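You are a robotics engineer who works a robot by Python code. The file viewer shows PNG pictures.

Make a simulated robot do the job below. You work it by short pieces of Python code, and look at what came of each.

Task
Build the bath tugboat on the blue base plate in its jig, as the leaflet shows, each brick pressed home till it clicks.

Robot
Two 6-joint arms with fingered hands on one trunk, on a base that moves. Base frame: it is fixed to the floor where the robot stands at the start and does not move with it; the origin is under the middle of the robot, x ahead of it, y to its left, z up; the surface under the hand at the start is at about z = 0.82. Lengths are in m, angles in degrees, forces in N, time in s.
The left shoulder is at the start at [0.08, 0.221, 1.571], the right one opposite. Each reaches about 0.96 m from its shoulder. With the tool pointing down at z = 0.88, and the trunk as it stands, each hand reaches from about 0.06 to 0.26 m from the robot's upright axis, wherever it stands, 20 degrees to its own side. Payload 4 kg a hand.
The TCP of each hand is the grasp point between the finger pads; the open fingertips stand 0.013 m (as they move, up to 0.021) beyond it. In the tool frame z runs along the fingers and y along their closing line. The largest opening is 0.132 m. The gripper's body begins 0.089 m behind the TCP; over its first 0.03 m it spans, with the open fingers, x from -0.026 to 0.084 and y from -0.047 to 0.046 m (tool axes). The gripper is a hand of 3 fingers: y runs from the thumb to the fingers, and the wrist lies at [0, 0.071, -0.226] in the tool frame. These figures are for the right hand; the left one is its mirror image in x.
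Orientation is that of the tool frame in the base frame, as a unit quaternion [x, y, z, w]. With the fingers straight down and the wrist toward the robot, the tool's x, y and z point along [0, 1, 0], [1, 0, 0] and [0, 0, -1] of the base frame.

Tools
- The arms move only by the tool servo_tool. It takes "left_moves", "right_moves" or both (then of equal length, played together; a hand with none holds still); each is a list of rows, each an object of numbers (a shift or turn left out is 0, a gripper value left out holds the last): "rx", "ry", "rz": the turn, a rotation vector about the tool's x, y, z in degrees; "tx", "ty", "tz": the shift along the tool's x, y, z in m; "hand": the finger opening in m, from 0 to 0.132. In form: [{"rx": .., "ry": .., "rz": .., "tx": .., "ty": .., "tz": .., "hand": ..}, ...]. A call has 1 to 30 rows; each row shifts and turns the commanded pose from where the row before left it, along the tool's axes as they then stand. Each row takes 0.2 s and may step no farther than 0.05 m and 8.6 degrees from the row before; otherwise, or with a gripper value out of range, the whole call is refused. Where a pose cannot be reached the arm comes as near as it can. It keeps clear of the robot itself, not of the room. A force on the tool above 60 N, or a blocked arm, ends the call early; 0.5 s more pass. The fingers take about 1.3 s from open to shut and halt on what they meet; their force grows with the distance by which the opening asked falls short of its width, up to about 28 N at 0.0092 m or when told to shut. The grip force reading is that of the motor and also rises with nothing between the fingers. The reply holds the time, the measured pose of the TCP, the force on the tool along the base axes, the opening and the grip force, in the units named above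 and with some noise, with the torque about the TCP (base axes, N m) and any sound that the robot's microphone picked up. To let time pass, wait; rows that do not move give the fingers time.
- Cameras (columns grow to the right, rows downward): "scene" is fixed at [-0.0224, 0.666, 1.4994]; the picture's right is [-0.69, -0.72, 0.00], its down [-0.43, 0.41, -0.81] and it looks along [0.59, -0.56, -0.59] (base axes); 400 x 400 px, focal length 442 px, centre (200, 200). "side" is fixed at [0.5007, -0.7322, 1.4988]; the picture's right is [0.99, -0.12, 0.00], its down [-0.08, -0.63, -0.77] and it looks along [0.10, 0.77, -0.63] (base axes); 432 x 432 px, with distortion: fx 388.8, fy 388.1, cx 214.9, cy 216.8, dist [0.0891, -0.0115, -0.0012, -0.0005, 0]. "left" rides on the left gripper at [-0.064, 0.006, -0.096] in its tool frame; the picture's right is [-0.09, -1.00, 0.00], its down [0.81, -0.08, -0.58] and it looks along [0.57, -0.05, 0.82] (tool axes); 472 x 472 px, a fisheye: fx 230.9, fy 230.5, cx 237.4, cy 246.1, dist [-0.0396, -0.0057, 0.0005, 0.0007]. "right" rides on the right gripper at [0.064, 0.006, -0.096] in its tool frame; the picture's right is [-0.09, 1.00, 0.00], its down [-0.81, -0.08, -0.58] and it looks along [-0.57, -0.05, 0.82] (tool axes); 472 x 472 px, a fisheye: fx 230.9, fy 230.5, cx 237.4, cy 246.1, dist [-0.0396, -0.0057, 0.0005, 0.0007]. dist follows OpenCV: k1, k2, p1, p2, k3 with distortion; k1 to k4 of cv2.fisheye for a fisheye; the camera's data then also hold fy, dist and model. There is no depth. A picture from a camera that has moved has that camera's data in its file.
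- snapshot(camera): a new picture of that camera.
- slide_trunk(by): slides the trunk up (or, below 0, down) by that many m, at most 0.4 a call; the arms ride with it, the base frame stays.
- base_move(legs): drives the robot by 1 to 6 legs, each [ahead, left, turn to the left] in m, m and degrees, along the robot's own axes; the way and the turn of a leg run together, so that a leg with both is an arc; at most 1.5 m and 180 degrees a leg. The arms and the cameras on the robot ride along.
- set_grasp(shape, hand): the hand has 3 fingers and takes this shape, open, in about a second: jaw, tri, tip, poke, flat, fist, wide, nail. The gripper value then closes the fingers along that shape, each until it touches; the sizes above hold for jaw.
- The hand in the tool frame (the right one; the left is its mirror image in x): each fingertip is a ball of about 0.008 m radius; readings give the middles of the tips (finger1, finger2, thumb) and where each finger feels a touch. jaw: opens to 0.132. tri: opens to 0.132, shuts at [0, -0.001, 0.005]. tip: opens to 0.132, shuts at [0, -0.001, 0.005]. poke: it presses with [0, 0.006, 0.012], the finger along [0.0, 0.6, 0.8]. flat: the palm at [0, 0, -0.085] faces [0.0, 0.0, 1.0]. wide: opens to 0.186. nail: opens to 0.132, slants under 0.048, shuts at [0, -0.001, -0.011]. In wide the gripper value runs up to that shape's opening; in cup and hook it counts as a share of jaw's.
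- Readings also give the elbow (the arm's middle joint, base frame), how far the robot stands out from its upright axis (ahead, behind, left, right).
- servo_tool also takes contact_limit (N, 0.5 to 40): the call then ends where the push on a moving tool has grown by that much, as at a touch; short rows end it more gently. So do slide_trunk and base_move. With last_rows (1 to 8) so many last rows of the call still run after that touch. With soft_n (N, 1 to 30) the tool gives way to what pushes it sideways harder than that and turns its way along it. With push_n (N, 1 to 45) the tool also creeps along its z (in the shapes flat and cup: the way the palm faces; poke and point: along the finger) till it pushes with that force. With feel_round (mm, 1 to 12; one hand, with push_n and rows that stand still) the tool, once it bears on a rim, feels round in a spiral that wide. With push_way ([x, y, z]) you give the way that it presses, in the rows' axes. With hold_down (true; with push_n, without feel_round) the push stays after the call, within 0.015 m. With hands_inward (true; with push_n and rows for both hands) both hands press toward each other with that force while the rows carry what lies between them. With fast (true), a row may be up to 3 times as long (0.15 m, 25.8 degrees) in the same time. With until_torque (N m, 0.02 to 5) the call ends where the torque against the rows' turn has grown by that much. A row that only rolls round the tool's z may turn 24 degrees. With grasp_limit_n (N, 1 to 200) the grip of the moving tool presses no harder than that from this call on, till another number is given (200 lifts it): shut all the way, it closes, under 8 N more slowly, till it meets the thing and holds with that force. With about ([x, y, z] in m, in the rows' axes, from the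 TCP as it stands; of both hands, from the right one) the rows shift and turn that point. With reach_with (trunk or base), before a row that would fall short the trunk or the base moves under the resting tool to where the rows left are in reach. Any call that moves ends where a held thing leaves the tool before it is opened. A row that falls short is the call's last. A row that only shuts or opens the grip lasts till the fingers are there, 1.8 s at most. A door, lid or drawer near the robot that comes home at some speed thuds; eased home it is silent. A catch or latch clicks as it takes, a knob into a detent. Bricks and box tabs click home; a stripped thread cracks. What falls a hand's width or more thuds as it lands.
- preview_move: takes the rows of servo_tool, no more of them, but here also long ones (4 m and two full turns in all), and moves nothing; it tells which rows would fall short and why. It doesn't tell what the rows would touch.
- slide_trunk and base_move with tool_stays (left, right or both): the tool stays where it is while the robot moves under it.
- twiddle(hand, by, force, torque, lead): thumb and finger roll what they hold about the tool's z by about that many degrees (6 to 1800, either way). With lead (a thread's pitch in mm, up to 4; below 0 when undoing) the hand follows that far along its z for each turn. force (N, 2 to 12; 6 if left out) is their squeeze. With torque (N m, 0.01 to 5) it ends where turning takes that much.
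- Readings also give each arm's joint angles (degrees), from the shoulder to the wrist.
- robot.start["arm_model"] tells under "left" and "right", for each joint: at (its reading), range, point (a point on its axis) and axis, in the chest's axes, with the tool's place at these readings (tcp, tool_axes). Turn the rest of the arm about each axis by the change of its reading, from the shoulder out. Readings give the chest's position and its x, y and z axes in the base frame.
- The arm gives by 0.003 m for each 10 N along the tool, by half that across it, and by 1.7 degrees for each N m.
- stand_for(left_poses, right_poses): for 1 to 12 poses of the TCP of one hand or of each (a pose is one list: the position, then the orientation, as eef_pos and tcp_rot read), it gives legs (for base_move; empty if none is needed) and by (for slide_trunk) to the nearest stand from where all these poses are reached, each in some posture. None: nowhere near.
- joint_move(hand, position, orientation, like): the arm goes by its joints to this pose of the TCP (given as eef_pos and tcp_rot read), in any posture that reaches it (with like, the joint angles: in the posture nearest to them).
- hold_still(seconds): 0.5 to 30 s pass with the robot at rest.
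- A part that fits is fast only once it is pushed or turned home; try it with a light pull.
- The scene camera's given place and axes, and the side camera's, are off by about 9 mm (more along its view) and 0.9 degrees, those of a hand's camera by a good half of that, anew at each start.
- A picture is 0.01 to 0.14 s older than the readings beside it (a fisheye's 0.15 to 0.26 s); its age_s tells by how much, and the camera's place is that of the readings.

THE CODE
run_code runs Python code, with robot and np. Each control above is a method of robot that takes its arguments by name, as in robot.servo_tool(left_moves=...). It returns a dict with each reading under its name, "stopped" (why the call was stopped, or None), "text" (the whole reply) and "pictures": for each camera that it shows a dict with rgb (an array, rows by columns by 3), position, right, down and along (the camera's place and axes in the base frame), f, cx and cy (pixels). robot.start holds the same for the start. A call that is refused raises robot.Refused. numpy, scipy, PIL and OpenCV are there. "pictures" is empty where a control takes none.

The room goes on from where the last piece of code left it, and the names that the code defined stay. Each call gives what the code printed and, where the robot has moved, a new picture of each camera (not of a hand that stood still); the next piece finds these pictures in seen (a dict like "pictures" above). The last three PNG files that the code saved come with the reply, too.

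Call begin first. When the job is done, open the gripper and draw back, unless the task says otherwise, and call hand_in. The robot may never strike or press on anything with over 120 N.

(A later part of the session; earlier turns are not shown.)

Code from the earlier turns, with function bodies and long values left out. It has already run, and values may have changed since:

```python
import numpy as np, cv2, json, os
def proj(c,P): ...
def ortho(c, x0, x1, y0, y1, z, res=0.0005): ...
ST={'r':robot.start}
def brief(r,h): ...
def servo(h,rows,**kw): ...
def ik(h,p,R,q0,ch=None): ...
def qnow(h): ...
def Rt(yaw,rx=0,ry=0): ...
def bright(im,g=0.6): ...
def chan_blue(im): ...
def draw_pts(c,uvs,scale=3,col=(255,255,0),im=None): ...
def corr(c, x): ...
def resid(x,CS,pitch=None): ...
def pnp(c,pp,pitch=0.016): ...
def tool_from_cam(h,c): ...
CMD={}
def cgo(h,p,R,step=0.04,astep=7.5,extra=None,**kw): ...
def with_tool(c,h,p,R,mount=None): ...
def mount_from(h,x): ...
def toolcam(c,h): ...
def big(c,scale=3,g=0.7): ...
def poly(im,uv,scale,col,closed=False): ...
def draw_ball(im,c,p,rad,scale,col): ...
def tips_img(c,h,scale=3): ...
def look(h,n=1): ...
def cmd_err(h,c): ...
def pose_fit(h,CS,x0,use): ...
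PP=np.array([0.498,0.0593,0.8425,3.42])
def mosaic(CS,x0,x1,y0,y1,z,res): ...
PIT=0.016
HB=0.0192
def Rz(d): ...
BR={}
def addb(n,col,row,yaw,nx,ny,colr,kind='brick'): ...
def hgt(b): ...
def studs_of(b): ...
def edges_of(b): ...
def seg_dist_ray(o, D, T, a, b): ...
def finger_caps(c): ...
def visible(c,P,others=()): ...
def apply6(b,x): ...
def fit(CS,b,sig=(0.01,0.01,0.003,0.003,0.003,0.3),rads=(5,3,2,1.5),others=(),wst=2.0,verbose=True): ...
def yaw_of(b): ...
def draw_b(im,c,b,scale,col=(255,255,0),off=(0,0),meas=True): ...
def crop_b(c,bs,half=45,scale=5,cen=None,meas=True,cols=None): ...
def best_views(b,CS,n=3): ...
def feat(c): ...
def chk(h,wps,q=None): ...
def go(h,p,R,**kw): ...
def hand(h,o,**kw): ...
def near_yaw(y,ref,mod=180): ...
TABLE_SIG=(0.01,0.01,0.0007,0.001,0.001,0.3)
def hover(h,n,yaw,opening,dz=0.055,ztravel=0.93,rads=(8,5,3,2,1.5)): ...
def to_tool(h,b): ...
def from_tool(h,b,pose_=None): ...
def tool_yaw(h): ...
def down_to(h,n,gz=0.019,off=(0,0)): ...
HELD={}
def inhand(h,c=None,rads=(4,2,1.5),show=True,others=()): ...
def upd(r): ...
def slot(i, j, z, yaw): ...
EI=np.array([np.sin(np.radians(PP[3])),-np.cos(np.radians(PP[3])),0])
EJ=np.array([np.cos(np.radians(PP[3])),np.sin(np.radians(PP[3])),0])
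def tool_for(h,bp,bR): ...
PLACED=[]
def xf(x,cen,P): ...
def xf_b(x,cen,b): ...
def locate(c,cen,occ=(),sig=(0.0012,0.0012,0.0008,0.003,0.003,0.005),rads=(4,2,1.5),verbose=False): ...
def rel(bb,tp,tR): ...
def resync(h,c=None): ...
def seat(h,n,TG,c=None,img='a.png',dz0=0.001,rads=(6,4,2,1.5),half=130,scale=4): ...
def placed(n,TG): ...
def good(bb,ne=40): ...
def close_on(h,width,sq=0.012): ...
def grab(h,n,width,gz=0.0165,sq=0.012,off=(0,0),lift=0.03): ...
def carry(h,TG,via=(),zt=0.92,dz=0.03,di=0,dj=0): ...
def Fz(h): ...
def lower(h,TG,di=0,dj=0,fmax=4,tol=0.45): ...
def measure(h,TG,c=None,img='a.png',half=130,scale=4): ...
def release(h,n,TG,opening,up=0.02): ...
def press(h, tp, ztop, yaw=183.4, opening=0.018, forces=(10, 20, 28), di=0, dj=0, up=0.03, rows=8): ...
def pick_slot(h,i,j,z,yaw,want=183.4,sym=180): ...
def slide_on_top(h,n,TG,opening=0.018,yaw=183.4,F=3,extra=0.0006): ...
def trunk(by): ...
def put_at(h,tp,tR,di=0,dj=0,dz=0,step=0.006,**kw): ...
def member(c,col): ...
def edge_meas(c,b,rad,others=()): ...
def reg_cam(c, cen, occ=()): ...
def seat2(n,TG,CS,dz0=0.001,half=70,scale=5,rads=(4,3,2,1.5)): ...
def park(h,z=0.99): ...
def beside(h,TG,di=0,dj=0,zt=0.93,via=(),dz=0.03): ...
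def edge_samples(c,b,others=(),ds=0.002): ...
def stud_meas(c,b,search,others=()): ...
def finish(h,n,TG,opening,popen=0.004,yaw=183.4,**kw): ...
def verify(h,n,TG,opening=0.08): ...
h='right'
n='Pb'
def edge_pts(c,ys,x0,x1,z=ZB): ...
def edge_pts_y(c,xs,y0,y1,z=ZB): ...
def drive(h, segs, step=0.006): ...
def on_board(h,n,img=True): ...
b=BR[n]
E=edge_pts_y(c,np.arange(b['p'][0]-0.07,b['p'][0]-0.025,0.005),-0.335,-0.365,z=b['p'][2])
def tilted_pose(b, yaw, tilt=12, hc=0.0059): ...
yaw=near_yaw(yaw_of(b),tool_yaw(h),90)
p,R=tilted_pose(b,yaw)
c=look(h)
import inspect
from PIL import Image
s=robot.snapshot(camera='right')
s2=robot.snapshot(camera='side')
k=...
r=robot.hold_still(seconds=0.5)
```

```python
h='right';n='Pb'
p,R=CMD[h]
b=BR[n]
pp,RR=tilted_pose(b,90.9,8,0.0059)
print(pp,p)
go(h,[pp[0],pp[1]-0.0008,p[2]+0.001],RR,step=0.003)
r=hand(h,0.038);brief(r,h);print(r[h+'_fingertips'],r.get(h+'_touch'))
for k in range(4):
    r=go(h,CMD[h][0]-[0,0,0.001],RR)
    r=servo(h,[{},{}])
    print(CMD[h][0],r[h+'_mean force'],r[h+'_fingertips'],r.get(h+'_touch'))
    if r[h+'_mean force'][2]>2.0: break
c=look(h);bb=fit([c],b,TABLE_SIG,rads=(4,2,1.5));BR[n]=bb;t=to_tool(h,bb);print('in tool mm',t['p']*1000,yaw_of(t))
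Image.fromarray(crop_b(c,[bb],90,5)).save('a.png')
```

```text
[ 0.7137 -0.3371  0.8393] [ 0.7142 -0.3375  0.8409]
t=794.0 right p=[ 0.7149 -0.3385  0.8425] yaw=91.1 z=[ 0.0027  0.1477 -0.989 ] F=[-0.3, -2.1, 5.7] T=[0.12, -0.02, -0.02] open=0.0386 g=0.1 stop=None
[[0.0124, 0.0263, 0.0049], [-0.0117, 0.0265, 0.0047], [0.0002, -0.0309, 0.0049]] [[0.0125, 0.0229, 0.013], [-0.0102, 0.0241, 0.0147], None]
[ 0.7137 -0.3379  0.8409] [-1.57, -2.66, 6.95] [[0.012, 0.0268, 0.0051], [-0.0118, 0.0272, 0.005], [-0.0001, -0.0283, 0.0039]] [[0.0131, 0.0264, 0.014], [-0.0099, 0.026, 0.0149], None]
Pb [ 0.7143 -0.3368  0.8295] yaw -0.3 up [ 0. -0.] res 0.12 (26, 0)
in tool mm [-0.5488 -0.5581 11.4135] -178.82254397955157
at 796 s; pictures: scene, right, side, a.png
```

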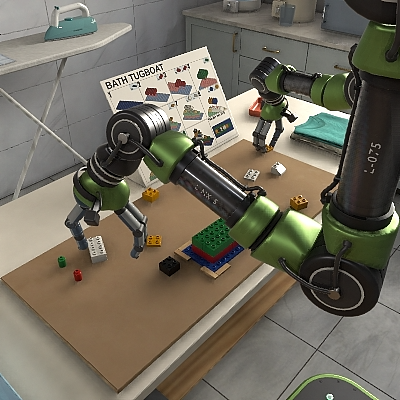

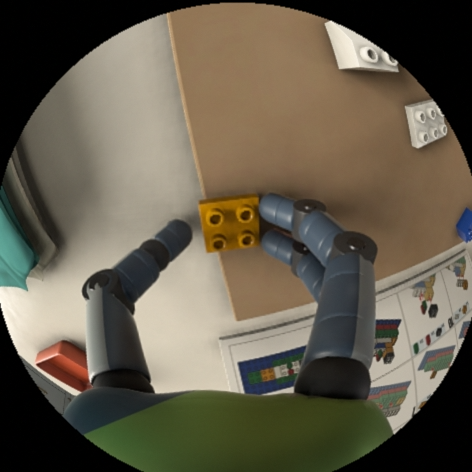

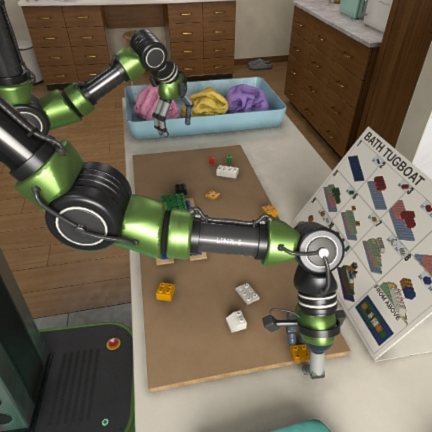

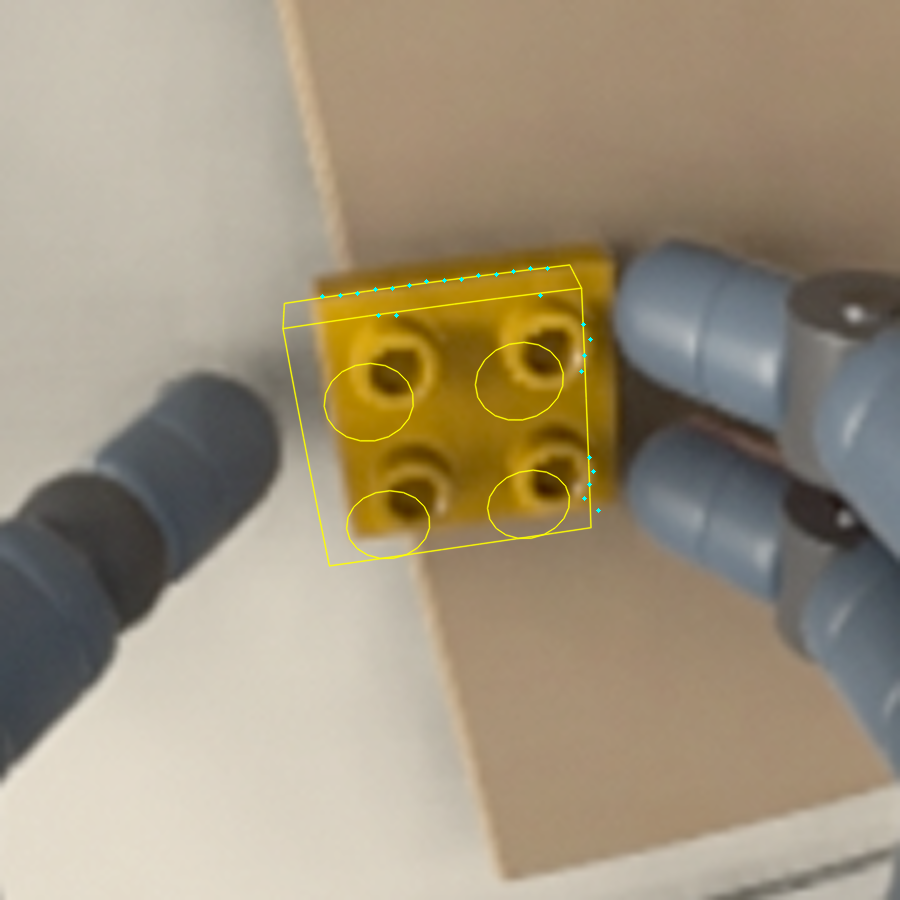

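```python
pp,RR=tilted_pose(b,90.9,10,0.0059)
p,R=CMD[h]
go(h,[p[0],p[1]+0.0008,p[2]+0.003],RR,step=0.003)
r=servo(h,[{},{}]);print(CMD[h][0],r[h+'_mean force'],r[h+'_fingertips'],r.get(h+'_touch'))
c=look(h);print(cmd_err(h,c));bb=fit([c],b,TABLE_SIG,rads=(10,7,4,2,1.5));BR[n]=bb;t=to_tool(h,bb);print('in tool mm',t['p']*1000,yaw_of(t))
Image.fromarray(crop_b(c,[bb],90,5)).save('a.png')
```

```text
[ 0.7137 -0.3371  0.8439] [-0.26, -0.02, 0.07] [[0.012, 0.027, 0.0045], [-0.0117, 0.027, 0.0047], [-0.0001, -0.0283, 0.0039]] None
(array([ 0.9,  0.5, -0.3]), array([ 0.02, -0.11,  0.09]))
Pb [ 0.7134 -0.3341  0.8299] yaw -1.1 up [ 0. -0.] res 0.18 (69, 4)
in tool mm [ 0.2939  0.5014 14.2692] -178.07761846986176
at 798 s; pictures: scene, side, a.png
```

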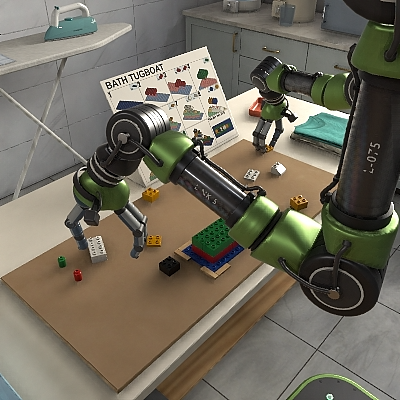

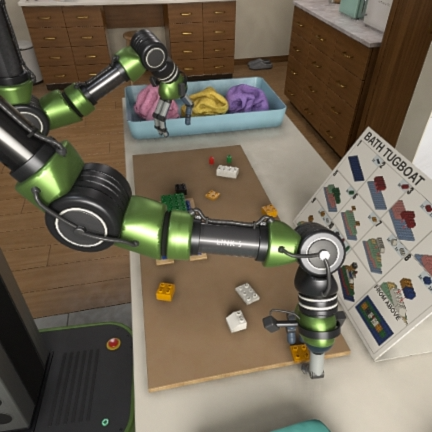

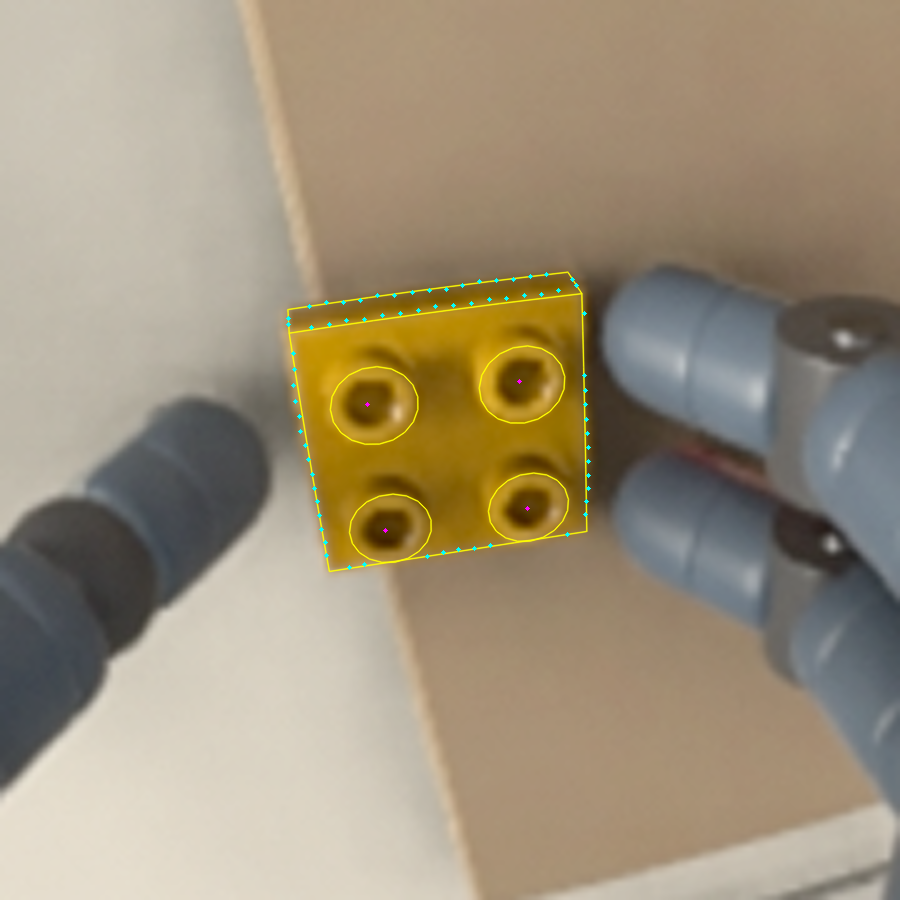

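```python
go(h,CMD[h][0]+[0,0.0008,0],CMD[h][1])
for k in range(5):
    r=go(h,CMD[h][0]-[0,0,0.0007],CMD[h][1])
    r=servo(h,[{},{}])
    print(CMD[h][0],r[h+'_mean force'],r[h+'_fingertips'],r.get(h+'_touch'))
    if r[h+'_mean force'][2]>1.0: break
for o in (0.033,0.029,0.025):
    r=servo(h,[{'hand':o},{},{}]);print(o,r[h+'_opening'],r[h+'_grip_force'],r[h+'_mean force'],r[h+'_fingertips'],r.get(h+'_touch'))
c=look(h);HELD[h]=to_tool(h,BR[n]);c,bb=inhand(h,c,rads=(8,6,4,2,1.5))
Image.fromarray(crop_b(c,[bb],90,5)).save('a.png')
```

```text
[ 0.7137 -0.3363  0.8432] [-0.17, -0.23, -0.1] [[0.012, 0.027, 0.0045], [-0.0117, 0.027, 0.0047], [-0.0001, -0.0283, 0.0039]] None
[ 0.7137 -0.3363  0.8425] [0.14, -0.1, 0.23] [[0.012, 0.027, 0.0045], [-0.0117, 0.027, 0.0047], [-0.0001, -0.0283, 0.0039]] None
[ 0.7137 -0.3363  0.8418] [-0.59, -0.38, 1.39] [[0.012, 0.027, 0.0045], [-0.0117, 0.027, 0.0047], [-0.0001, -0.0283, 0.0039]] [[0.0118, 0.0258, 0.0136], None, None]
0.033 0.033 0.0 [-0.15, -0.38, 2.67] [[0.0123, 0.0236, 0.0048], [-0.0118, 0.0238, 0.0054], [-0.0003, -0.0261, 0.0037]] [[0.0117, 0.0216, 0.0133], [-0.0112, 0.022, 0.0128], None]
0.029 0.0313 7.4 [0.26, 0.02, 3.24] [[0.0116, 0.0219, 0.0041], [-0.0117, 0.021, 0.0051], [-0.0003, -0.0224, 0.0033]] [[0.0119, 0.0171, 0.0069], [-0.011, 0.0172, 0.0084], [0.0005, -0.015, 0.0046]]
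0.025 0.0296 14.9 [-0.09, 0.75, 4.8] [[0.0116, 0.0213, 0.005], [-0.0117, 0.021, 0.0051], [-0.0003, -0.021, 0.0029]] [[0.0113, 0.0173, 0.0073], [-0.0106, 0.0173, 0.0076], [-0.0001, -0.0154, 0.0041]]
in hand Pb mm [-0.5  0.3 15.1] up [ 2.  10.7] yaw 179.0 res 0.09 (46, 2) open 0.0288 g 13.4
at 805 s; pictures: scene, right, side, a.png
```

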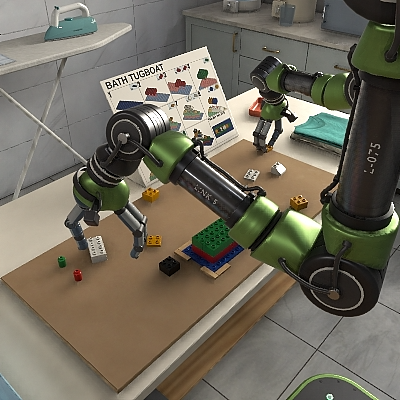

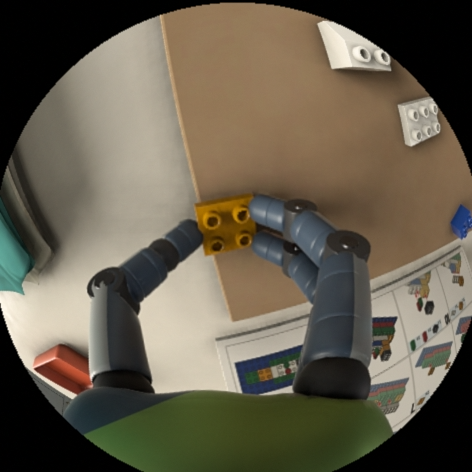

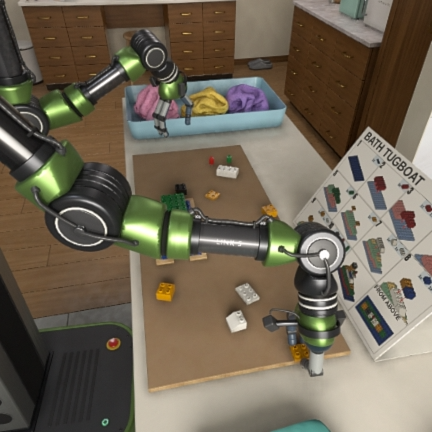

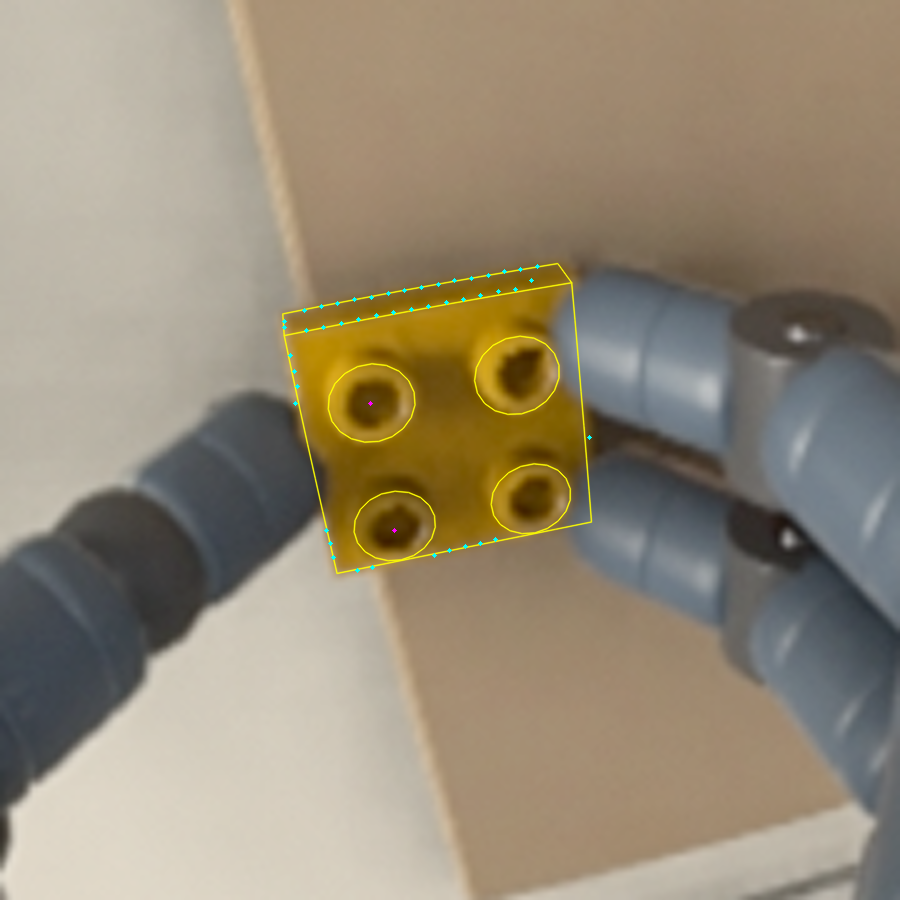

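```python
for k in range(3):
    r=cgo(h,CMD[h][0]+[0,0,0.002],CMD[h][1],step=0.001)
    print(r['stopped'],r[h+'_opening'],r[h+'_grip_force'],r[h+'_force'],r[h+'_fingertips'],r.get(h+'_touch'))
    if r['stopped']: break
c,bb=inhand(h,rads=(8,6,4,2,1.5))
Image.fromarray(crop_b(c,[bb],90,5)).save('a.png')
```

```text
None 0.0281 10.9 [-0.1, 2.1, 4.0] [[0.012, 0.021, 0.0053], [-0.0125, 0.021, 0.0055], [-0.0003, -0.021, 0.0029]] [[0.0108, 0.0157, 0.0081], [-0.0114, 0.0171, 0.0081], [0.0006, -0.0151, 0.0055]]
None 0.0277 8.7 [-0.4, 0.8, 1.4] [[0.012, 0.021, 0.0053], [-0.0125, 0.021, 0.0055], [-0.0003, -0.021, 0.0029]] [[0.0112, 0.0156, 0.0074], [-0.0109, 0.0171, 0.0095], [-0.0004, -0.0151, 0.0049]]
None 0.0264 4.2 [-0.1, 0.2, 1.0] [[0.012, 0.021, 0.0053], [-0.0124, 0.0191, 0.0039], [0.0002, -0.0214, 0.0039]] [[0.0117, 0.0147, 0.0061], [-0.009, 0.0155, 0.0081], [0.0003, -0.0143, 0.0063]]
in hand Pb mm [ 1.1  0.3 16.3] up [-4.1 14. ] yaw 176.7 res 0.12 (40, 2) open 0.0268 g 4.2
at 808 s; pictures: scene, right, side, a.png
```

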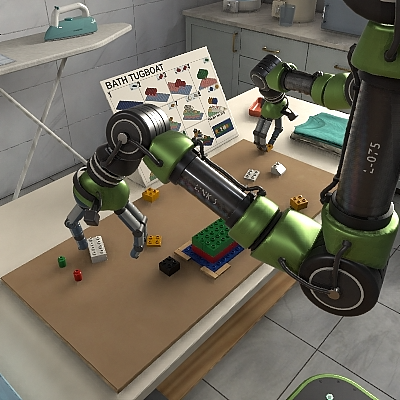

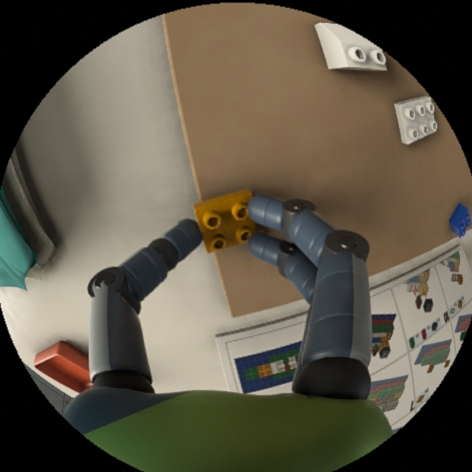

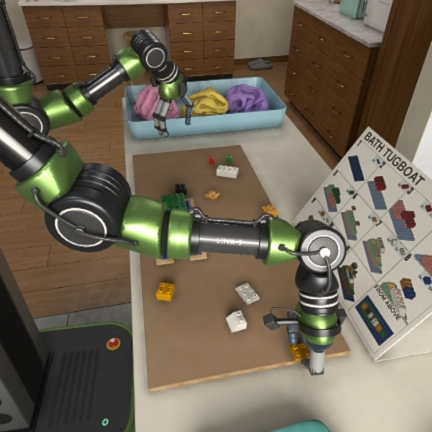

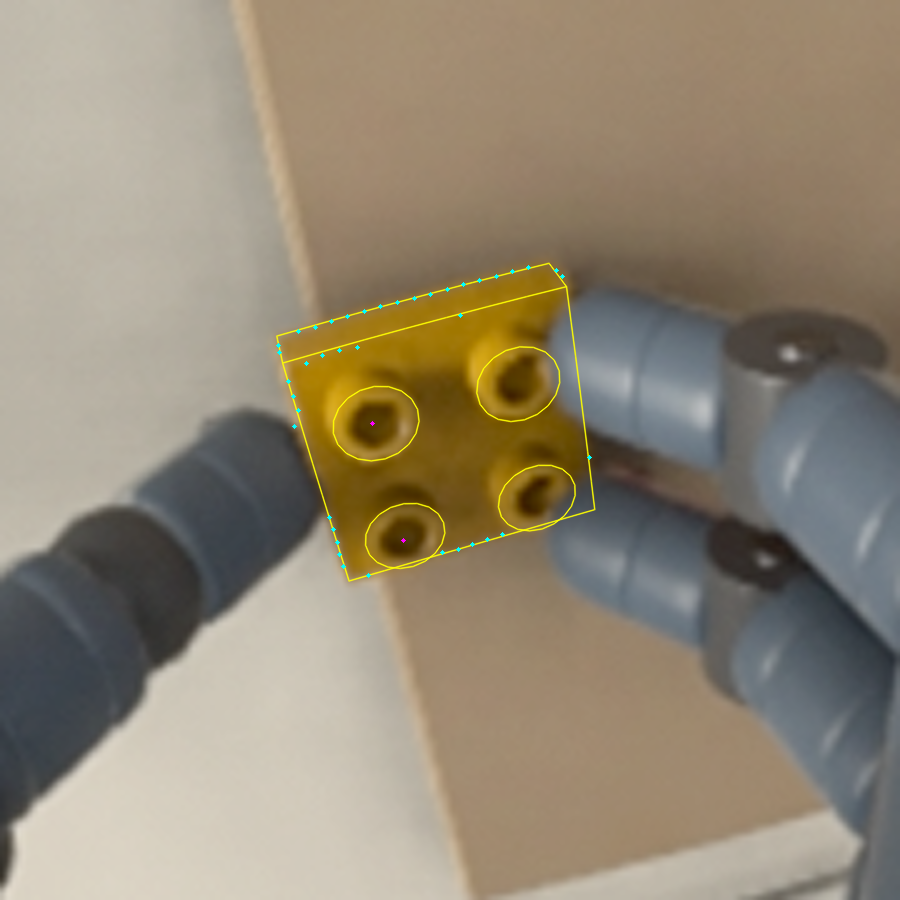

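```python
r=cgo(h,CMD[h][0]-[0,0,0.003],CMD[h][1],step=0.001);print(r['stopped'],r[h+'_force'])
r=hand(h,0.044);brief(r,h)
resync(h)
p,R=CMD[h]
go(h,p+[0,0,0.035],R,step=0.008)
go(h,[0.714,-0.335,0.885],Rt(91))
c=look(h);b0=dict(BR[n]);b0['R']=Rz(0);bb=fit([c],b0,TABLE_SIG,rads=(10,7,4,2,1.5));BR[n]=bb
ims=[crop_b(c,[bb],120,2)]
for shp in ('tip','tri','nail'):
    r=upd(robot.set_grasp(shape=shp,hand=h))
    r=hand(h,0.032);r=servo(h,[{},{}]);print(shp,r[h+'_opening'],r[h+'_fingertips'])
    s=robot.snapshot(camera=h);ims.append(s['pictures'][h]['rgb'][116:356,116:356].repeat(2,0).repeat(2,1))
Image.fromarray(np.vstack([np.hstack(ims[:2]),np.hstack(ims[2:])])).save('a.png')
for b_ in PLACED: 
    d=b_['p']-slot(0,0,0,0)[0];print(b_['n'],np.round([d@EI/PIT,d@EJ/PIT,d[2]/HB],1),round(yaw_of(b_)-PP[3]))
```

```text
None [-1.1, 0.1, 5.3]
t=811.4 right p=[ 0.7145 -0.3367  0.8488] yaw=90.9 z=[-0.0014  0.1734 -0.9849] F=[-0.2, -0.5, -0.6] T=[0.01, 0.0, -0.02] open=0.0429 g=0.0 stop=None
Pb [ 0.7135 -0.3349  0.8301] yaw 3.9 up [0. 0.] res 0.25 (70, 4)
tip 0.0317 [[0.0118, 0.0234, 0.0052], [-0.0115, 0.0242, 0.005], [0.0004, -0.0257, 0.004]]
tri 0.0314 [[0.0122, 0.0245, 0.0056], [-0.0118, 0.0236, 0.0054], [0.0001, -0.025, 0.0039]]
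nail 0.0318 [[0.0115, 0.0236, -0.0106], [-0.0127, 0.0237, -0.0108], [0.0002, -0.0243, -0.0113]]
Ra [1.5 2.5 0. ] 0
Rb [3.5 2.5 0. ] 0
Rc [5.5 2.5 0. ] -180
Rd [7.5 2.5 0. ] 0
R3 [10.   2.5  0. ] -90
Ga [2.5 1.5 1. ] -90
Gb [2.5 3.5 1. ] 90
Ge [5.5 2.5 1. ] 0
Gd [7.5 2.5 1. ] 0
Gc [10.5  2.5  1. ] 90
at 825 s; pictures: scene, right, side, a.png
```

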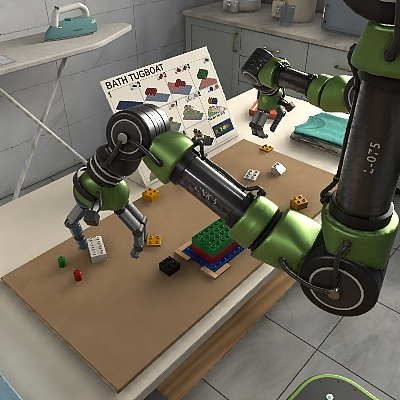

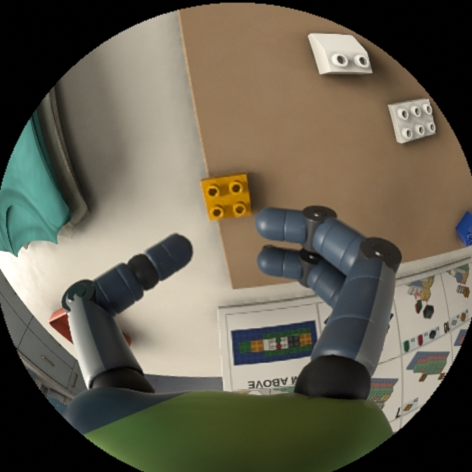

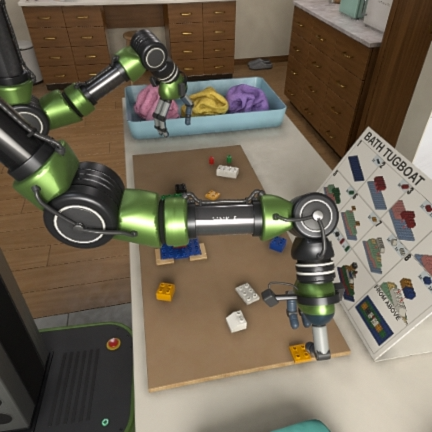

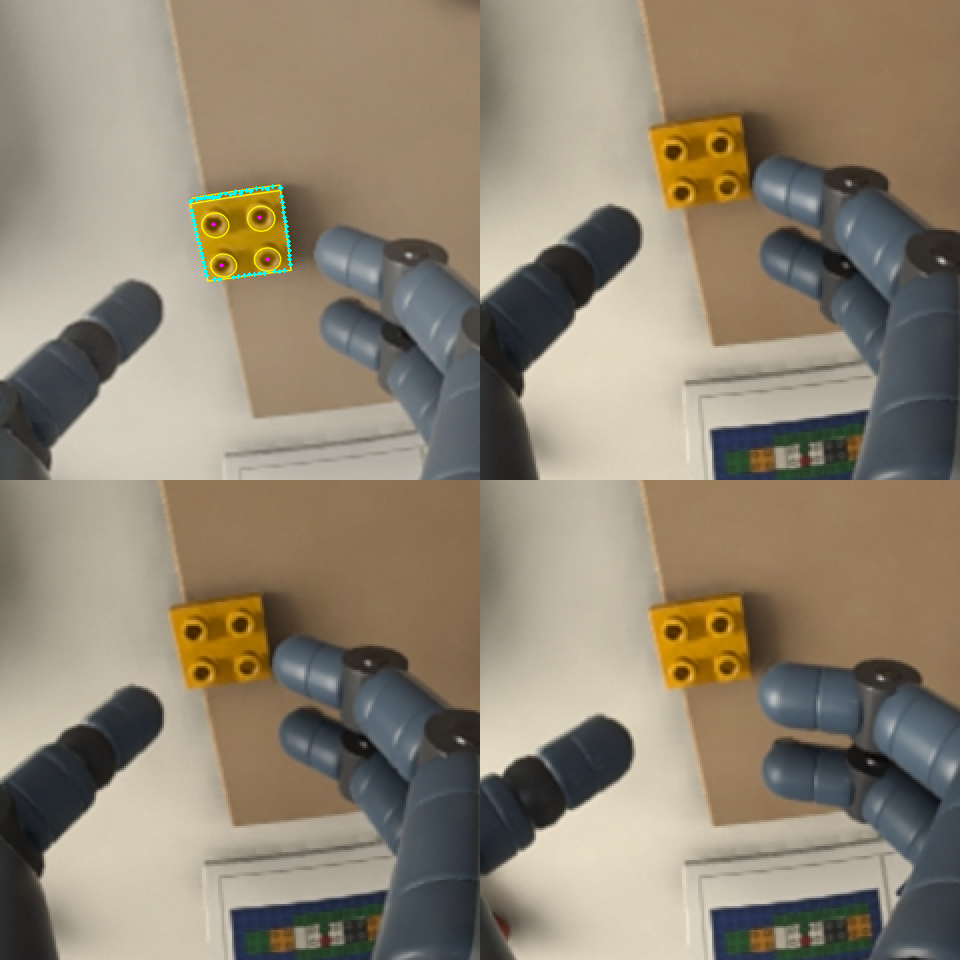

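```python
r=upd(robot.set_grasp(shape='jaw',hand=h));hand(h,0.05)
print([j['range'] for j in robot.start['arm_model']['right']['joints']] if 'joints' in robot.start['arm_model']['right'] else str(robot.start['arm_model']['right'])[:1500])
s=robot.snapshot(camera='scene');Image.fromarray(bright(s['pictures']['scene']['rgb'],0.7)).resize((1000,1000),Image.LANCZOS).save('s.png')
s=robot.snapshot(camera='left');Image.fromarray(bright(s['pictures']['left']['rgb'],0.7)).resize((944,944),Image.LANCZOS).save('l.png')
```

```text
{'at': [-3.94, 53.61, 0.0, 22.48, 2.81, -115.87, 4.25], 'range': [[-107.0, 107.0], [-66.0, 124.0], [0.0, 0.0], [2.0, 147.0], [-164.0, 164.0], [-115.0, 115.0], [-172.0, 172.0]], 'point': [[0.0735, -0.2211, 0.104], [0.0739, -0.221, 0.0004], [0.1645, -0.2148, -0.066], [0.3983, -0.1987, -0.1903], [0.4954, -0.192, -0.253], [0.7208, -0.1765, -0.3081], [0.6761, -0.1765, -0.362]], 'axis': [[0.0039, 0.0001, -1.0], [0.0688, -0.9976, 0.0001], [0.0, 0.0, 0.0], [0.0688, -0.9976, 0.0001], [0.9693, 0.0668, -0.2367], [0.0571, -0.9972, -0.0475], [-0.6381, 0.0001, -0.7699]], 'slides': [False, False, False, False, False, False, False], 'tcp': [0.6515, -0.1765, -0.5341], 'tool_axes': [[0.0, 1.0, 0.0001], [1.0, 0.0, 0.0061], [0.0061, 0.0001, -1.0]]}
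at 828 s; pictures: scene, right, side, s.png, l.png
```

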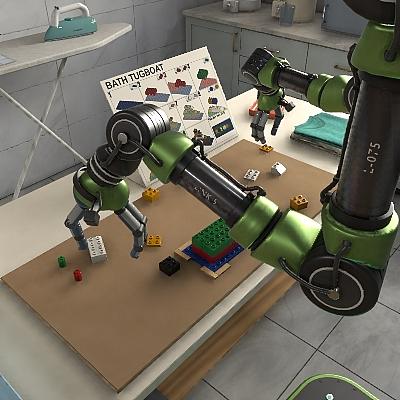

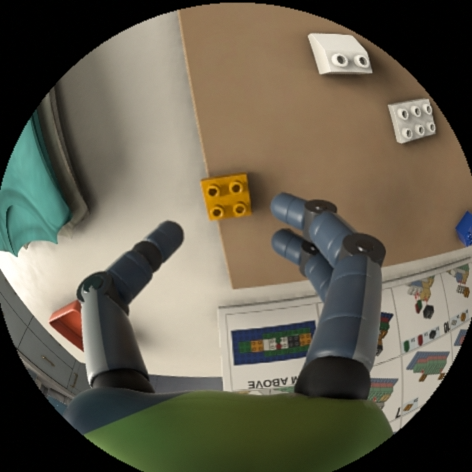

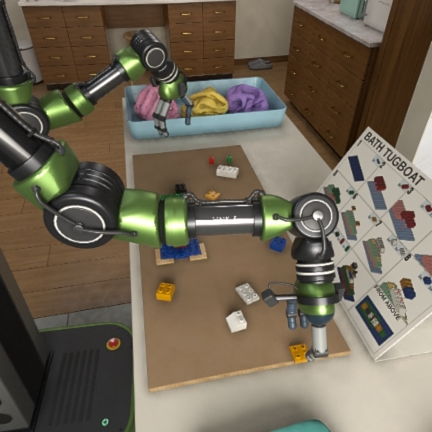

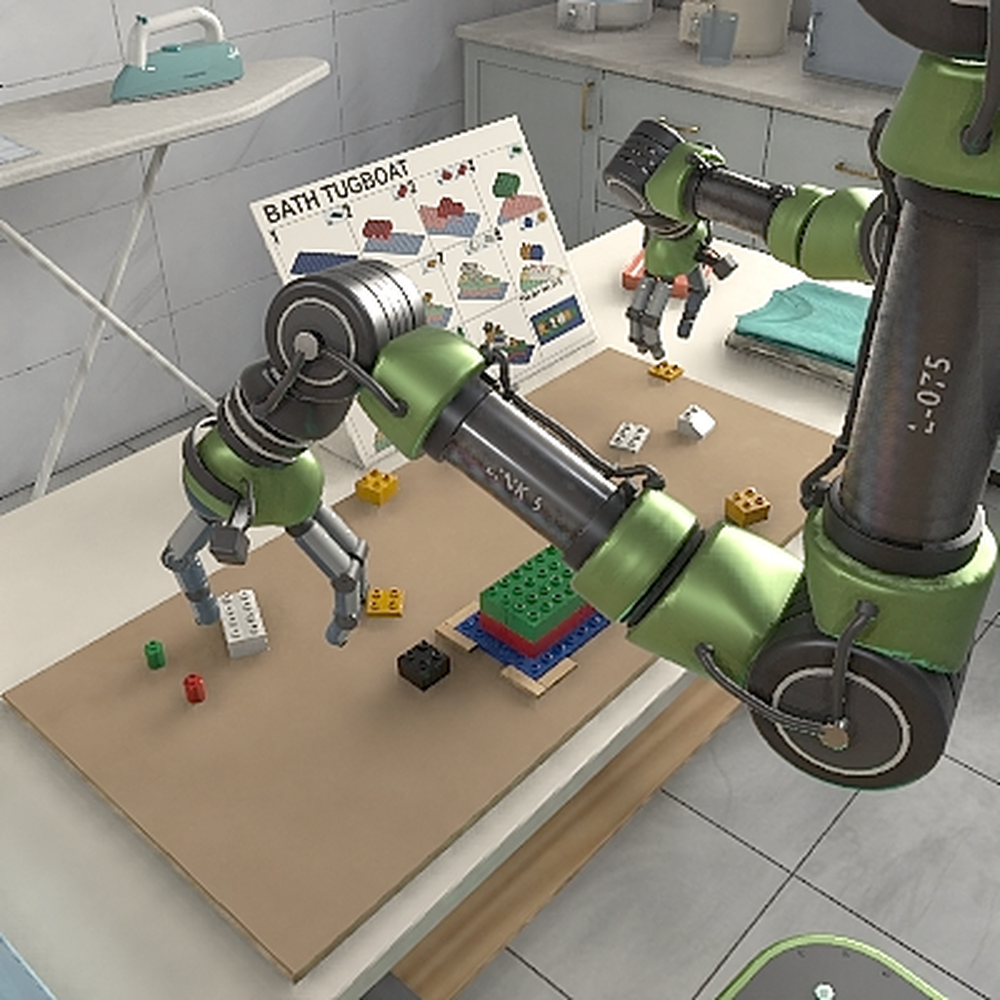

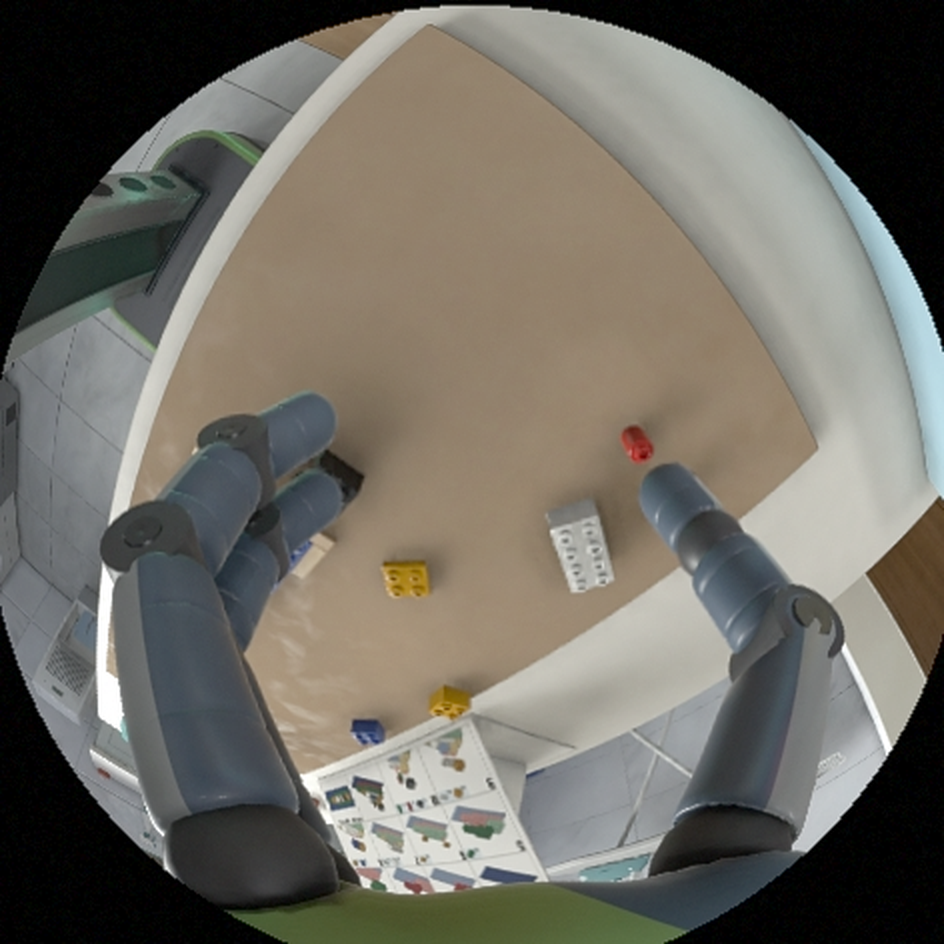

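```python
def pinch_pose(p,uyaw,sx,s=0.011,hc=0.003,t=15,width=0.0318):
    # p: plate centre (underside); uyaw: outboard direction; sx: tool-x side of the idle finger
    L=width+0.016;ys=np.sqrt(L**2-0.0118**2-0.0013**2)
    T=np.array([0,-ys/2-0.0008,0.0037]);F=np.array([-sx*0.0118,ys/2-0.0008,0.005]);G=F*[-1,1,1]
    w=(F-T)/np.linalg.norm(F-T);e=G-F;e-=w*(e@w);e/=np.linalg.norm(e)
    a=np.radians(uyaw);u=np.array([np.cos(a),np.sin(a),0]);z=np.array([0,0,1.]);v=sx*np.cross(u,z)
    e2=np.cos(np.radians(t))*u+np.sin(np.radians(t))*z
    R=np.stack([v,e2,np.cross(v,e2)],1)@np.stack([w,e,np.cross(w,e)],1).T
    return np.array(p)+s*u+hc*z-R@((T+F)/2),R
pp,RR=pinch_pose([0.714,-0.343,0.830],273.8,1)
print(pp,RR,np.degrees(np.arctan2(RR[1,1],RR[0,1])))
def ik_multi(h,p,R):
    out=[]
    for q0 in ([0,25,0,60,-20,-80,-150],[0,25,0,60,20,-80,150],[0,25,0,60,0,-80,0],[0,25,0,60,-20,-80,-90],[0,25,0,60,20,-80,90]):
        q,e=ik(h,p,R,q0)
        if e<1e-3 and not any(np.abs(q-o).max()<2 for o in out): out.append(q)
    return [np.round(q) for q in out]
for dy in (0,-0.1,-0.2,-0.25,-0.3,-0.35,-0.4):
    for hh in ('right','left'): print(dy,hh,ik_multi(hh,pp-[0,dy,0],RR))
TG=slot(9.5,2.5,2*HB,0)
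p2,R2=pinch_pose(TG[0],273.4,1)
for dy in (0,-0.1,-0.2,-0.3,-0.4):
    for hh in ('right','left'): print('bow',dy,hh,ik_multi(hh,p2-[0,dy,0],R2))
```

```text
[ 0.7158 -0.3585  0.8387] [[ 0.3084 -0.9512 -0.0095]
 [-0.9176 -0.2948 -0.2666]
 [ 0.2508  0.091  -0.9638]] -162.78191871878346
0 right [array([ 12.,  18.,   0.,  69.,   8., -51., 142.])]
0 left []
-0.1 right [array([ -0.,  16.,   0.,  71.,  -1., -51., 157.])]
-0.1 left []
-0.2 right []
-0.2 left [array([ -35.,   42.,    0.,   29.,  -30.,  -43., -105.])]
-0.25 right []
-0.25 left [array([ -31.,   33.,    0.,   45.,  -24.,  -48., -114.])]
-0.3 right []
-0.3 left [array([ -27.,   27.,    0.,   55.,  -20.,  -49., -122.])]
-0.35 right [array([ -28.,   28.,    0.,   53.,  -22.,  -50., -166.])]
-0.35 left [array([ -22.,   23.,    0.,   62.,  -16.,  -50., -129.])]
-0.4 right [array([ -32.,   34.,    0.,   43.,  -26.,  -48., -158.])]
-0.4 left [array([ -16.,   20.,    0.,   66.,  -12.,  -51., -136.])]
bow 0 right [array([ -44.,   -2.,    0.,  102.,  -27.,  -74., -158.])]
bow 0 left [array([ -35.,   -8.,    0.,  108.,  -20.,  -69., -121.])]
bow -0.1 right [array([ -53.,   10.,    0.,   88.,  -30.,  -76., -148.])]
bow -0.1 left [array([ -18.,  -15.,    0.,  114.,  -11.,  -64., -138.])]
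bow -0.2 right [array([ -59.,   24.,    0.,   68.,  -33.,  -75., -139.])]
bow -0.2 left [array([   3.,  -17.,    0.,  116.,    3.,  -62., -161.])]
bow -0.3 right [array([ -64.,   46.,    0.,   30.,  -38.,  -65., -125.])]
bow -0.3 left []
bow -0.4 right []
bow -0.4 left [array([ 39.,  -6.,   0., 106.,  24., -72., 162.])]
at 828 s; pictures: none, as the robot has not moved
```

```python
def edge_m(c,b,show=True):
    xs=b['p'][0]+np.r_[-0.06:-0.022:0.004,0.03:0.055:0.004]
    ye=-0.3458+0.066*(b['p'][0]-0.715)
    E=edge_pts_y(c,xs,ye+0.008,ye-0.008,z=b['p'][2])
    k=np.polyfit(E[:,0]-b['p'][0],E[:,1],1);res=E[:,1]-np.polyval(k,E[:,0]-b['p'][0]);ok=np.abs(res)<max(0.0004,2*np.median(np.abs(res)))
    k=np.polyfit(E[ok,0]-b['p'][0],E[ok,1],1)
    m=(b['p'][1]-k[1])*np.cos(np.arctan(k[0]))
    print('edge y %.4f dir %.1f  centre inside by %.1f mm; yaw %.1f'%(k[1],np.degrees(np.arctan(k[0])),m*1000,yaw_of(b)),len(E),ok.sum(),np.round(np.abs(res).max()*1000,1))
    if show:
        cen=proj(c,b['p'])[0];half=110;u0,v0=np.clip(np.round(cen).astype(int)-half,0,472-2*half)
        im=crop_b(c,[b],half,4,cen=cen);draw_pts(None,proj(c,np.c_[E,np.full(len(E),b['p'][2])])-[u0,v0],4,(255,0,0),im);Image.fromarray(im).save('a.png')
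    return m,k
resync(h)
b=BR[n]
go(h,[b['p'][0],b['p'][1]-0.005,0.87],Rt(93.8))
c=look(h);bb=fit([c],b,TABLE_SIG,rads=(7,4,2,1.5));BR[n]=bb
c=down_to(h,n,0.0175,off=(0,-0.006));HELD[h]=to_tool(h,BR[n])
m,k=edge_m(c,BR[n])
```

```text
Pb [ 0.7136 -0.3332  0.8292] yaw 5.1 up [ 0. -0.] res 0.20 (74, 4)
t=831.7 right p=[ 0.7145 -0.339   0.8463] yaw=95.0 z=[-0.0041  0.0018 -1.    ] F=[0.9, 0.4, 1.0] T=[0.0, 0.01, 0.0] open=0.0505 g=0.1 stop=None
Pb [ 0.7132 -0.3337  0.8294] yaw 4.9 up [ 0. -0.] res 0.13 (72, 4)
in tool mm [ 0.4454  5.6106 17.3271]
edge y -0.3446 dir 4.1  centre inside by 10.9 mm; yaw 4.9 17 17 0.3
at 832 s; pictures: scene, right, side, a.png
```

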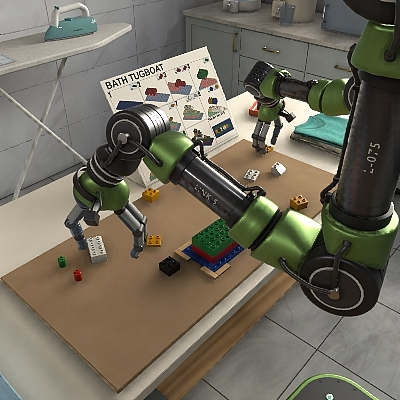

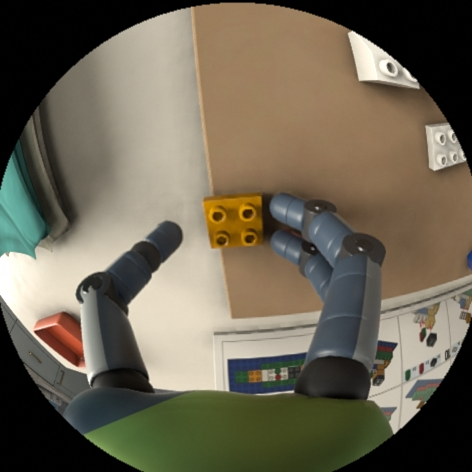

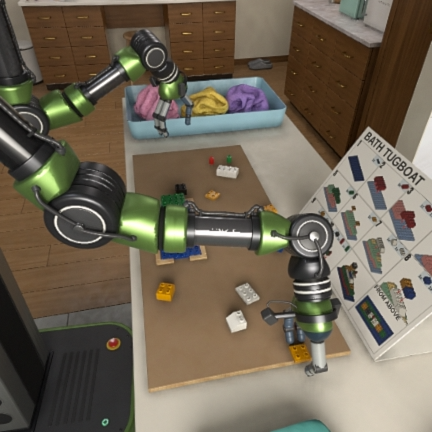

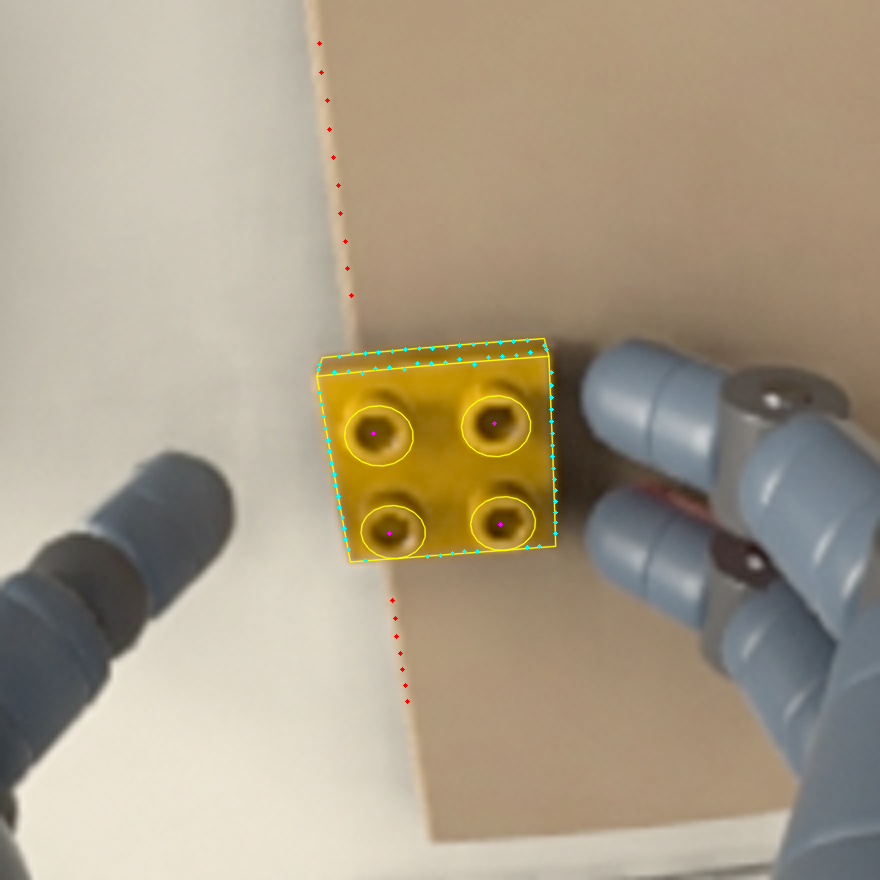

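```python
go(h,CMD[h][0],Rt(94.3))
drive(h,[(0.008,0)],step=0.002)
HELD[h]['p'][1]=0.0095
c=on_board(h,n,img=False);m,k=edge_m(c,BR[n])
for it in range(4):
    if m<0.0029: break
    drive(h,[(min(0.003,m-0.0023),0)],step=0.001)
    c=on_board(h,n,img=False);m,k=edge_m(c,BR[n])
```

```text
t=834.2 right p=[ 0.7145 -0.3464  0.8462] yaw=94.1 z=[ 0.0039  0.0021 -1.    ] F=[-0.1, 0.8, 1.4] T=[0.06, 0.01, -0.01] open=0.051 g=0.0 stop=None
Pb [ 0.713  -0.3366  0.8289] yaw 2.6 up [ 0. -0.] res 0.16 (63, 4)
in tool [ 0.932  10.6746 17.829 ] -178.34131919783434
edge y -0.3451 dir 4.3  centre inside by 8.5 mm; yaw 2.6 17 16 0.5
t=835.9 right p=[ 0.7156 -0.3502  0.846 ] yaw=94.1 z=[ 0.0019  0.0021 -1.    ] F=[0.5, 0.1, 0.7] T=[0.05, 0.04, 0.03] open=0.0502 g=0.0 stop=None
Pb [ 0.7145 -0.3409  0.8291] yaw 7.2 up [ 0. -0.] res 0.12 (60, 4)
in tool [-0.2062  9.3052 17.5716] 177.13312705663475
edge y -0.3444 dir 4.3  centre inside by 3.5 mm; yaw 7.2 17 17 0.4
t=837.5 right p=[ 0.7163 -0.352   0.8477] yaw=94.1 z=[ 0.0019  0.0021 -1.    ] F=[-1.2, -1.1, 2.4] T=[0.09, 0.05, 0.04] open=0.0504 g=0.0 stop=None
Pb [ 0.7141 -0.3411  0.8289] yaw 6.0 up [ 0. -0.] res 0.09 (60, 4)
in tool [ 0.1635 10.3249 17.801 ] 178.30544435926546
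edge y -0.3440 dir 4.3  centre inside by 2.9 mm; yaw 6.0 17 16 0.4
t=838.6 right p=[ 0.7153 -0.3517  0.8478] yaw=94.1 z=[ 0.0019  0.0021 -1.    ] F=[-0.1, -0.4, 2.7] T=[0.07, 0.05, 0.02] open=0.0512 g=0.2 stop=None
Pb [ 0.714  -0.3414  0.8288] yaw 4.9 up [ 0. -0.] res 0.17 (62, 4)
in tool [ 0.3349 10.6118 17.8522] 179.42131357886436
edge y -0.3438 dir 4.3  centre inside by 2.4 mm; yaw 4.9 17 16 0.4
at 839 s; pictures: scene, right, side, a.png
```

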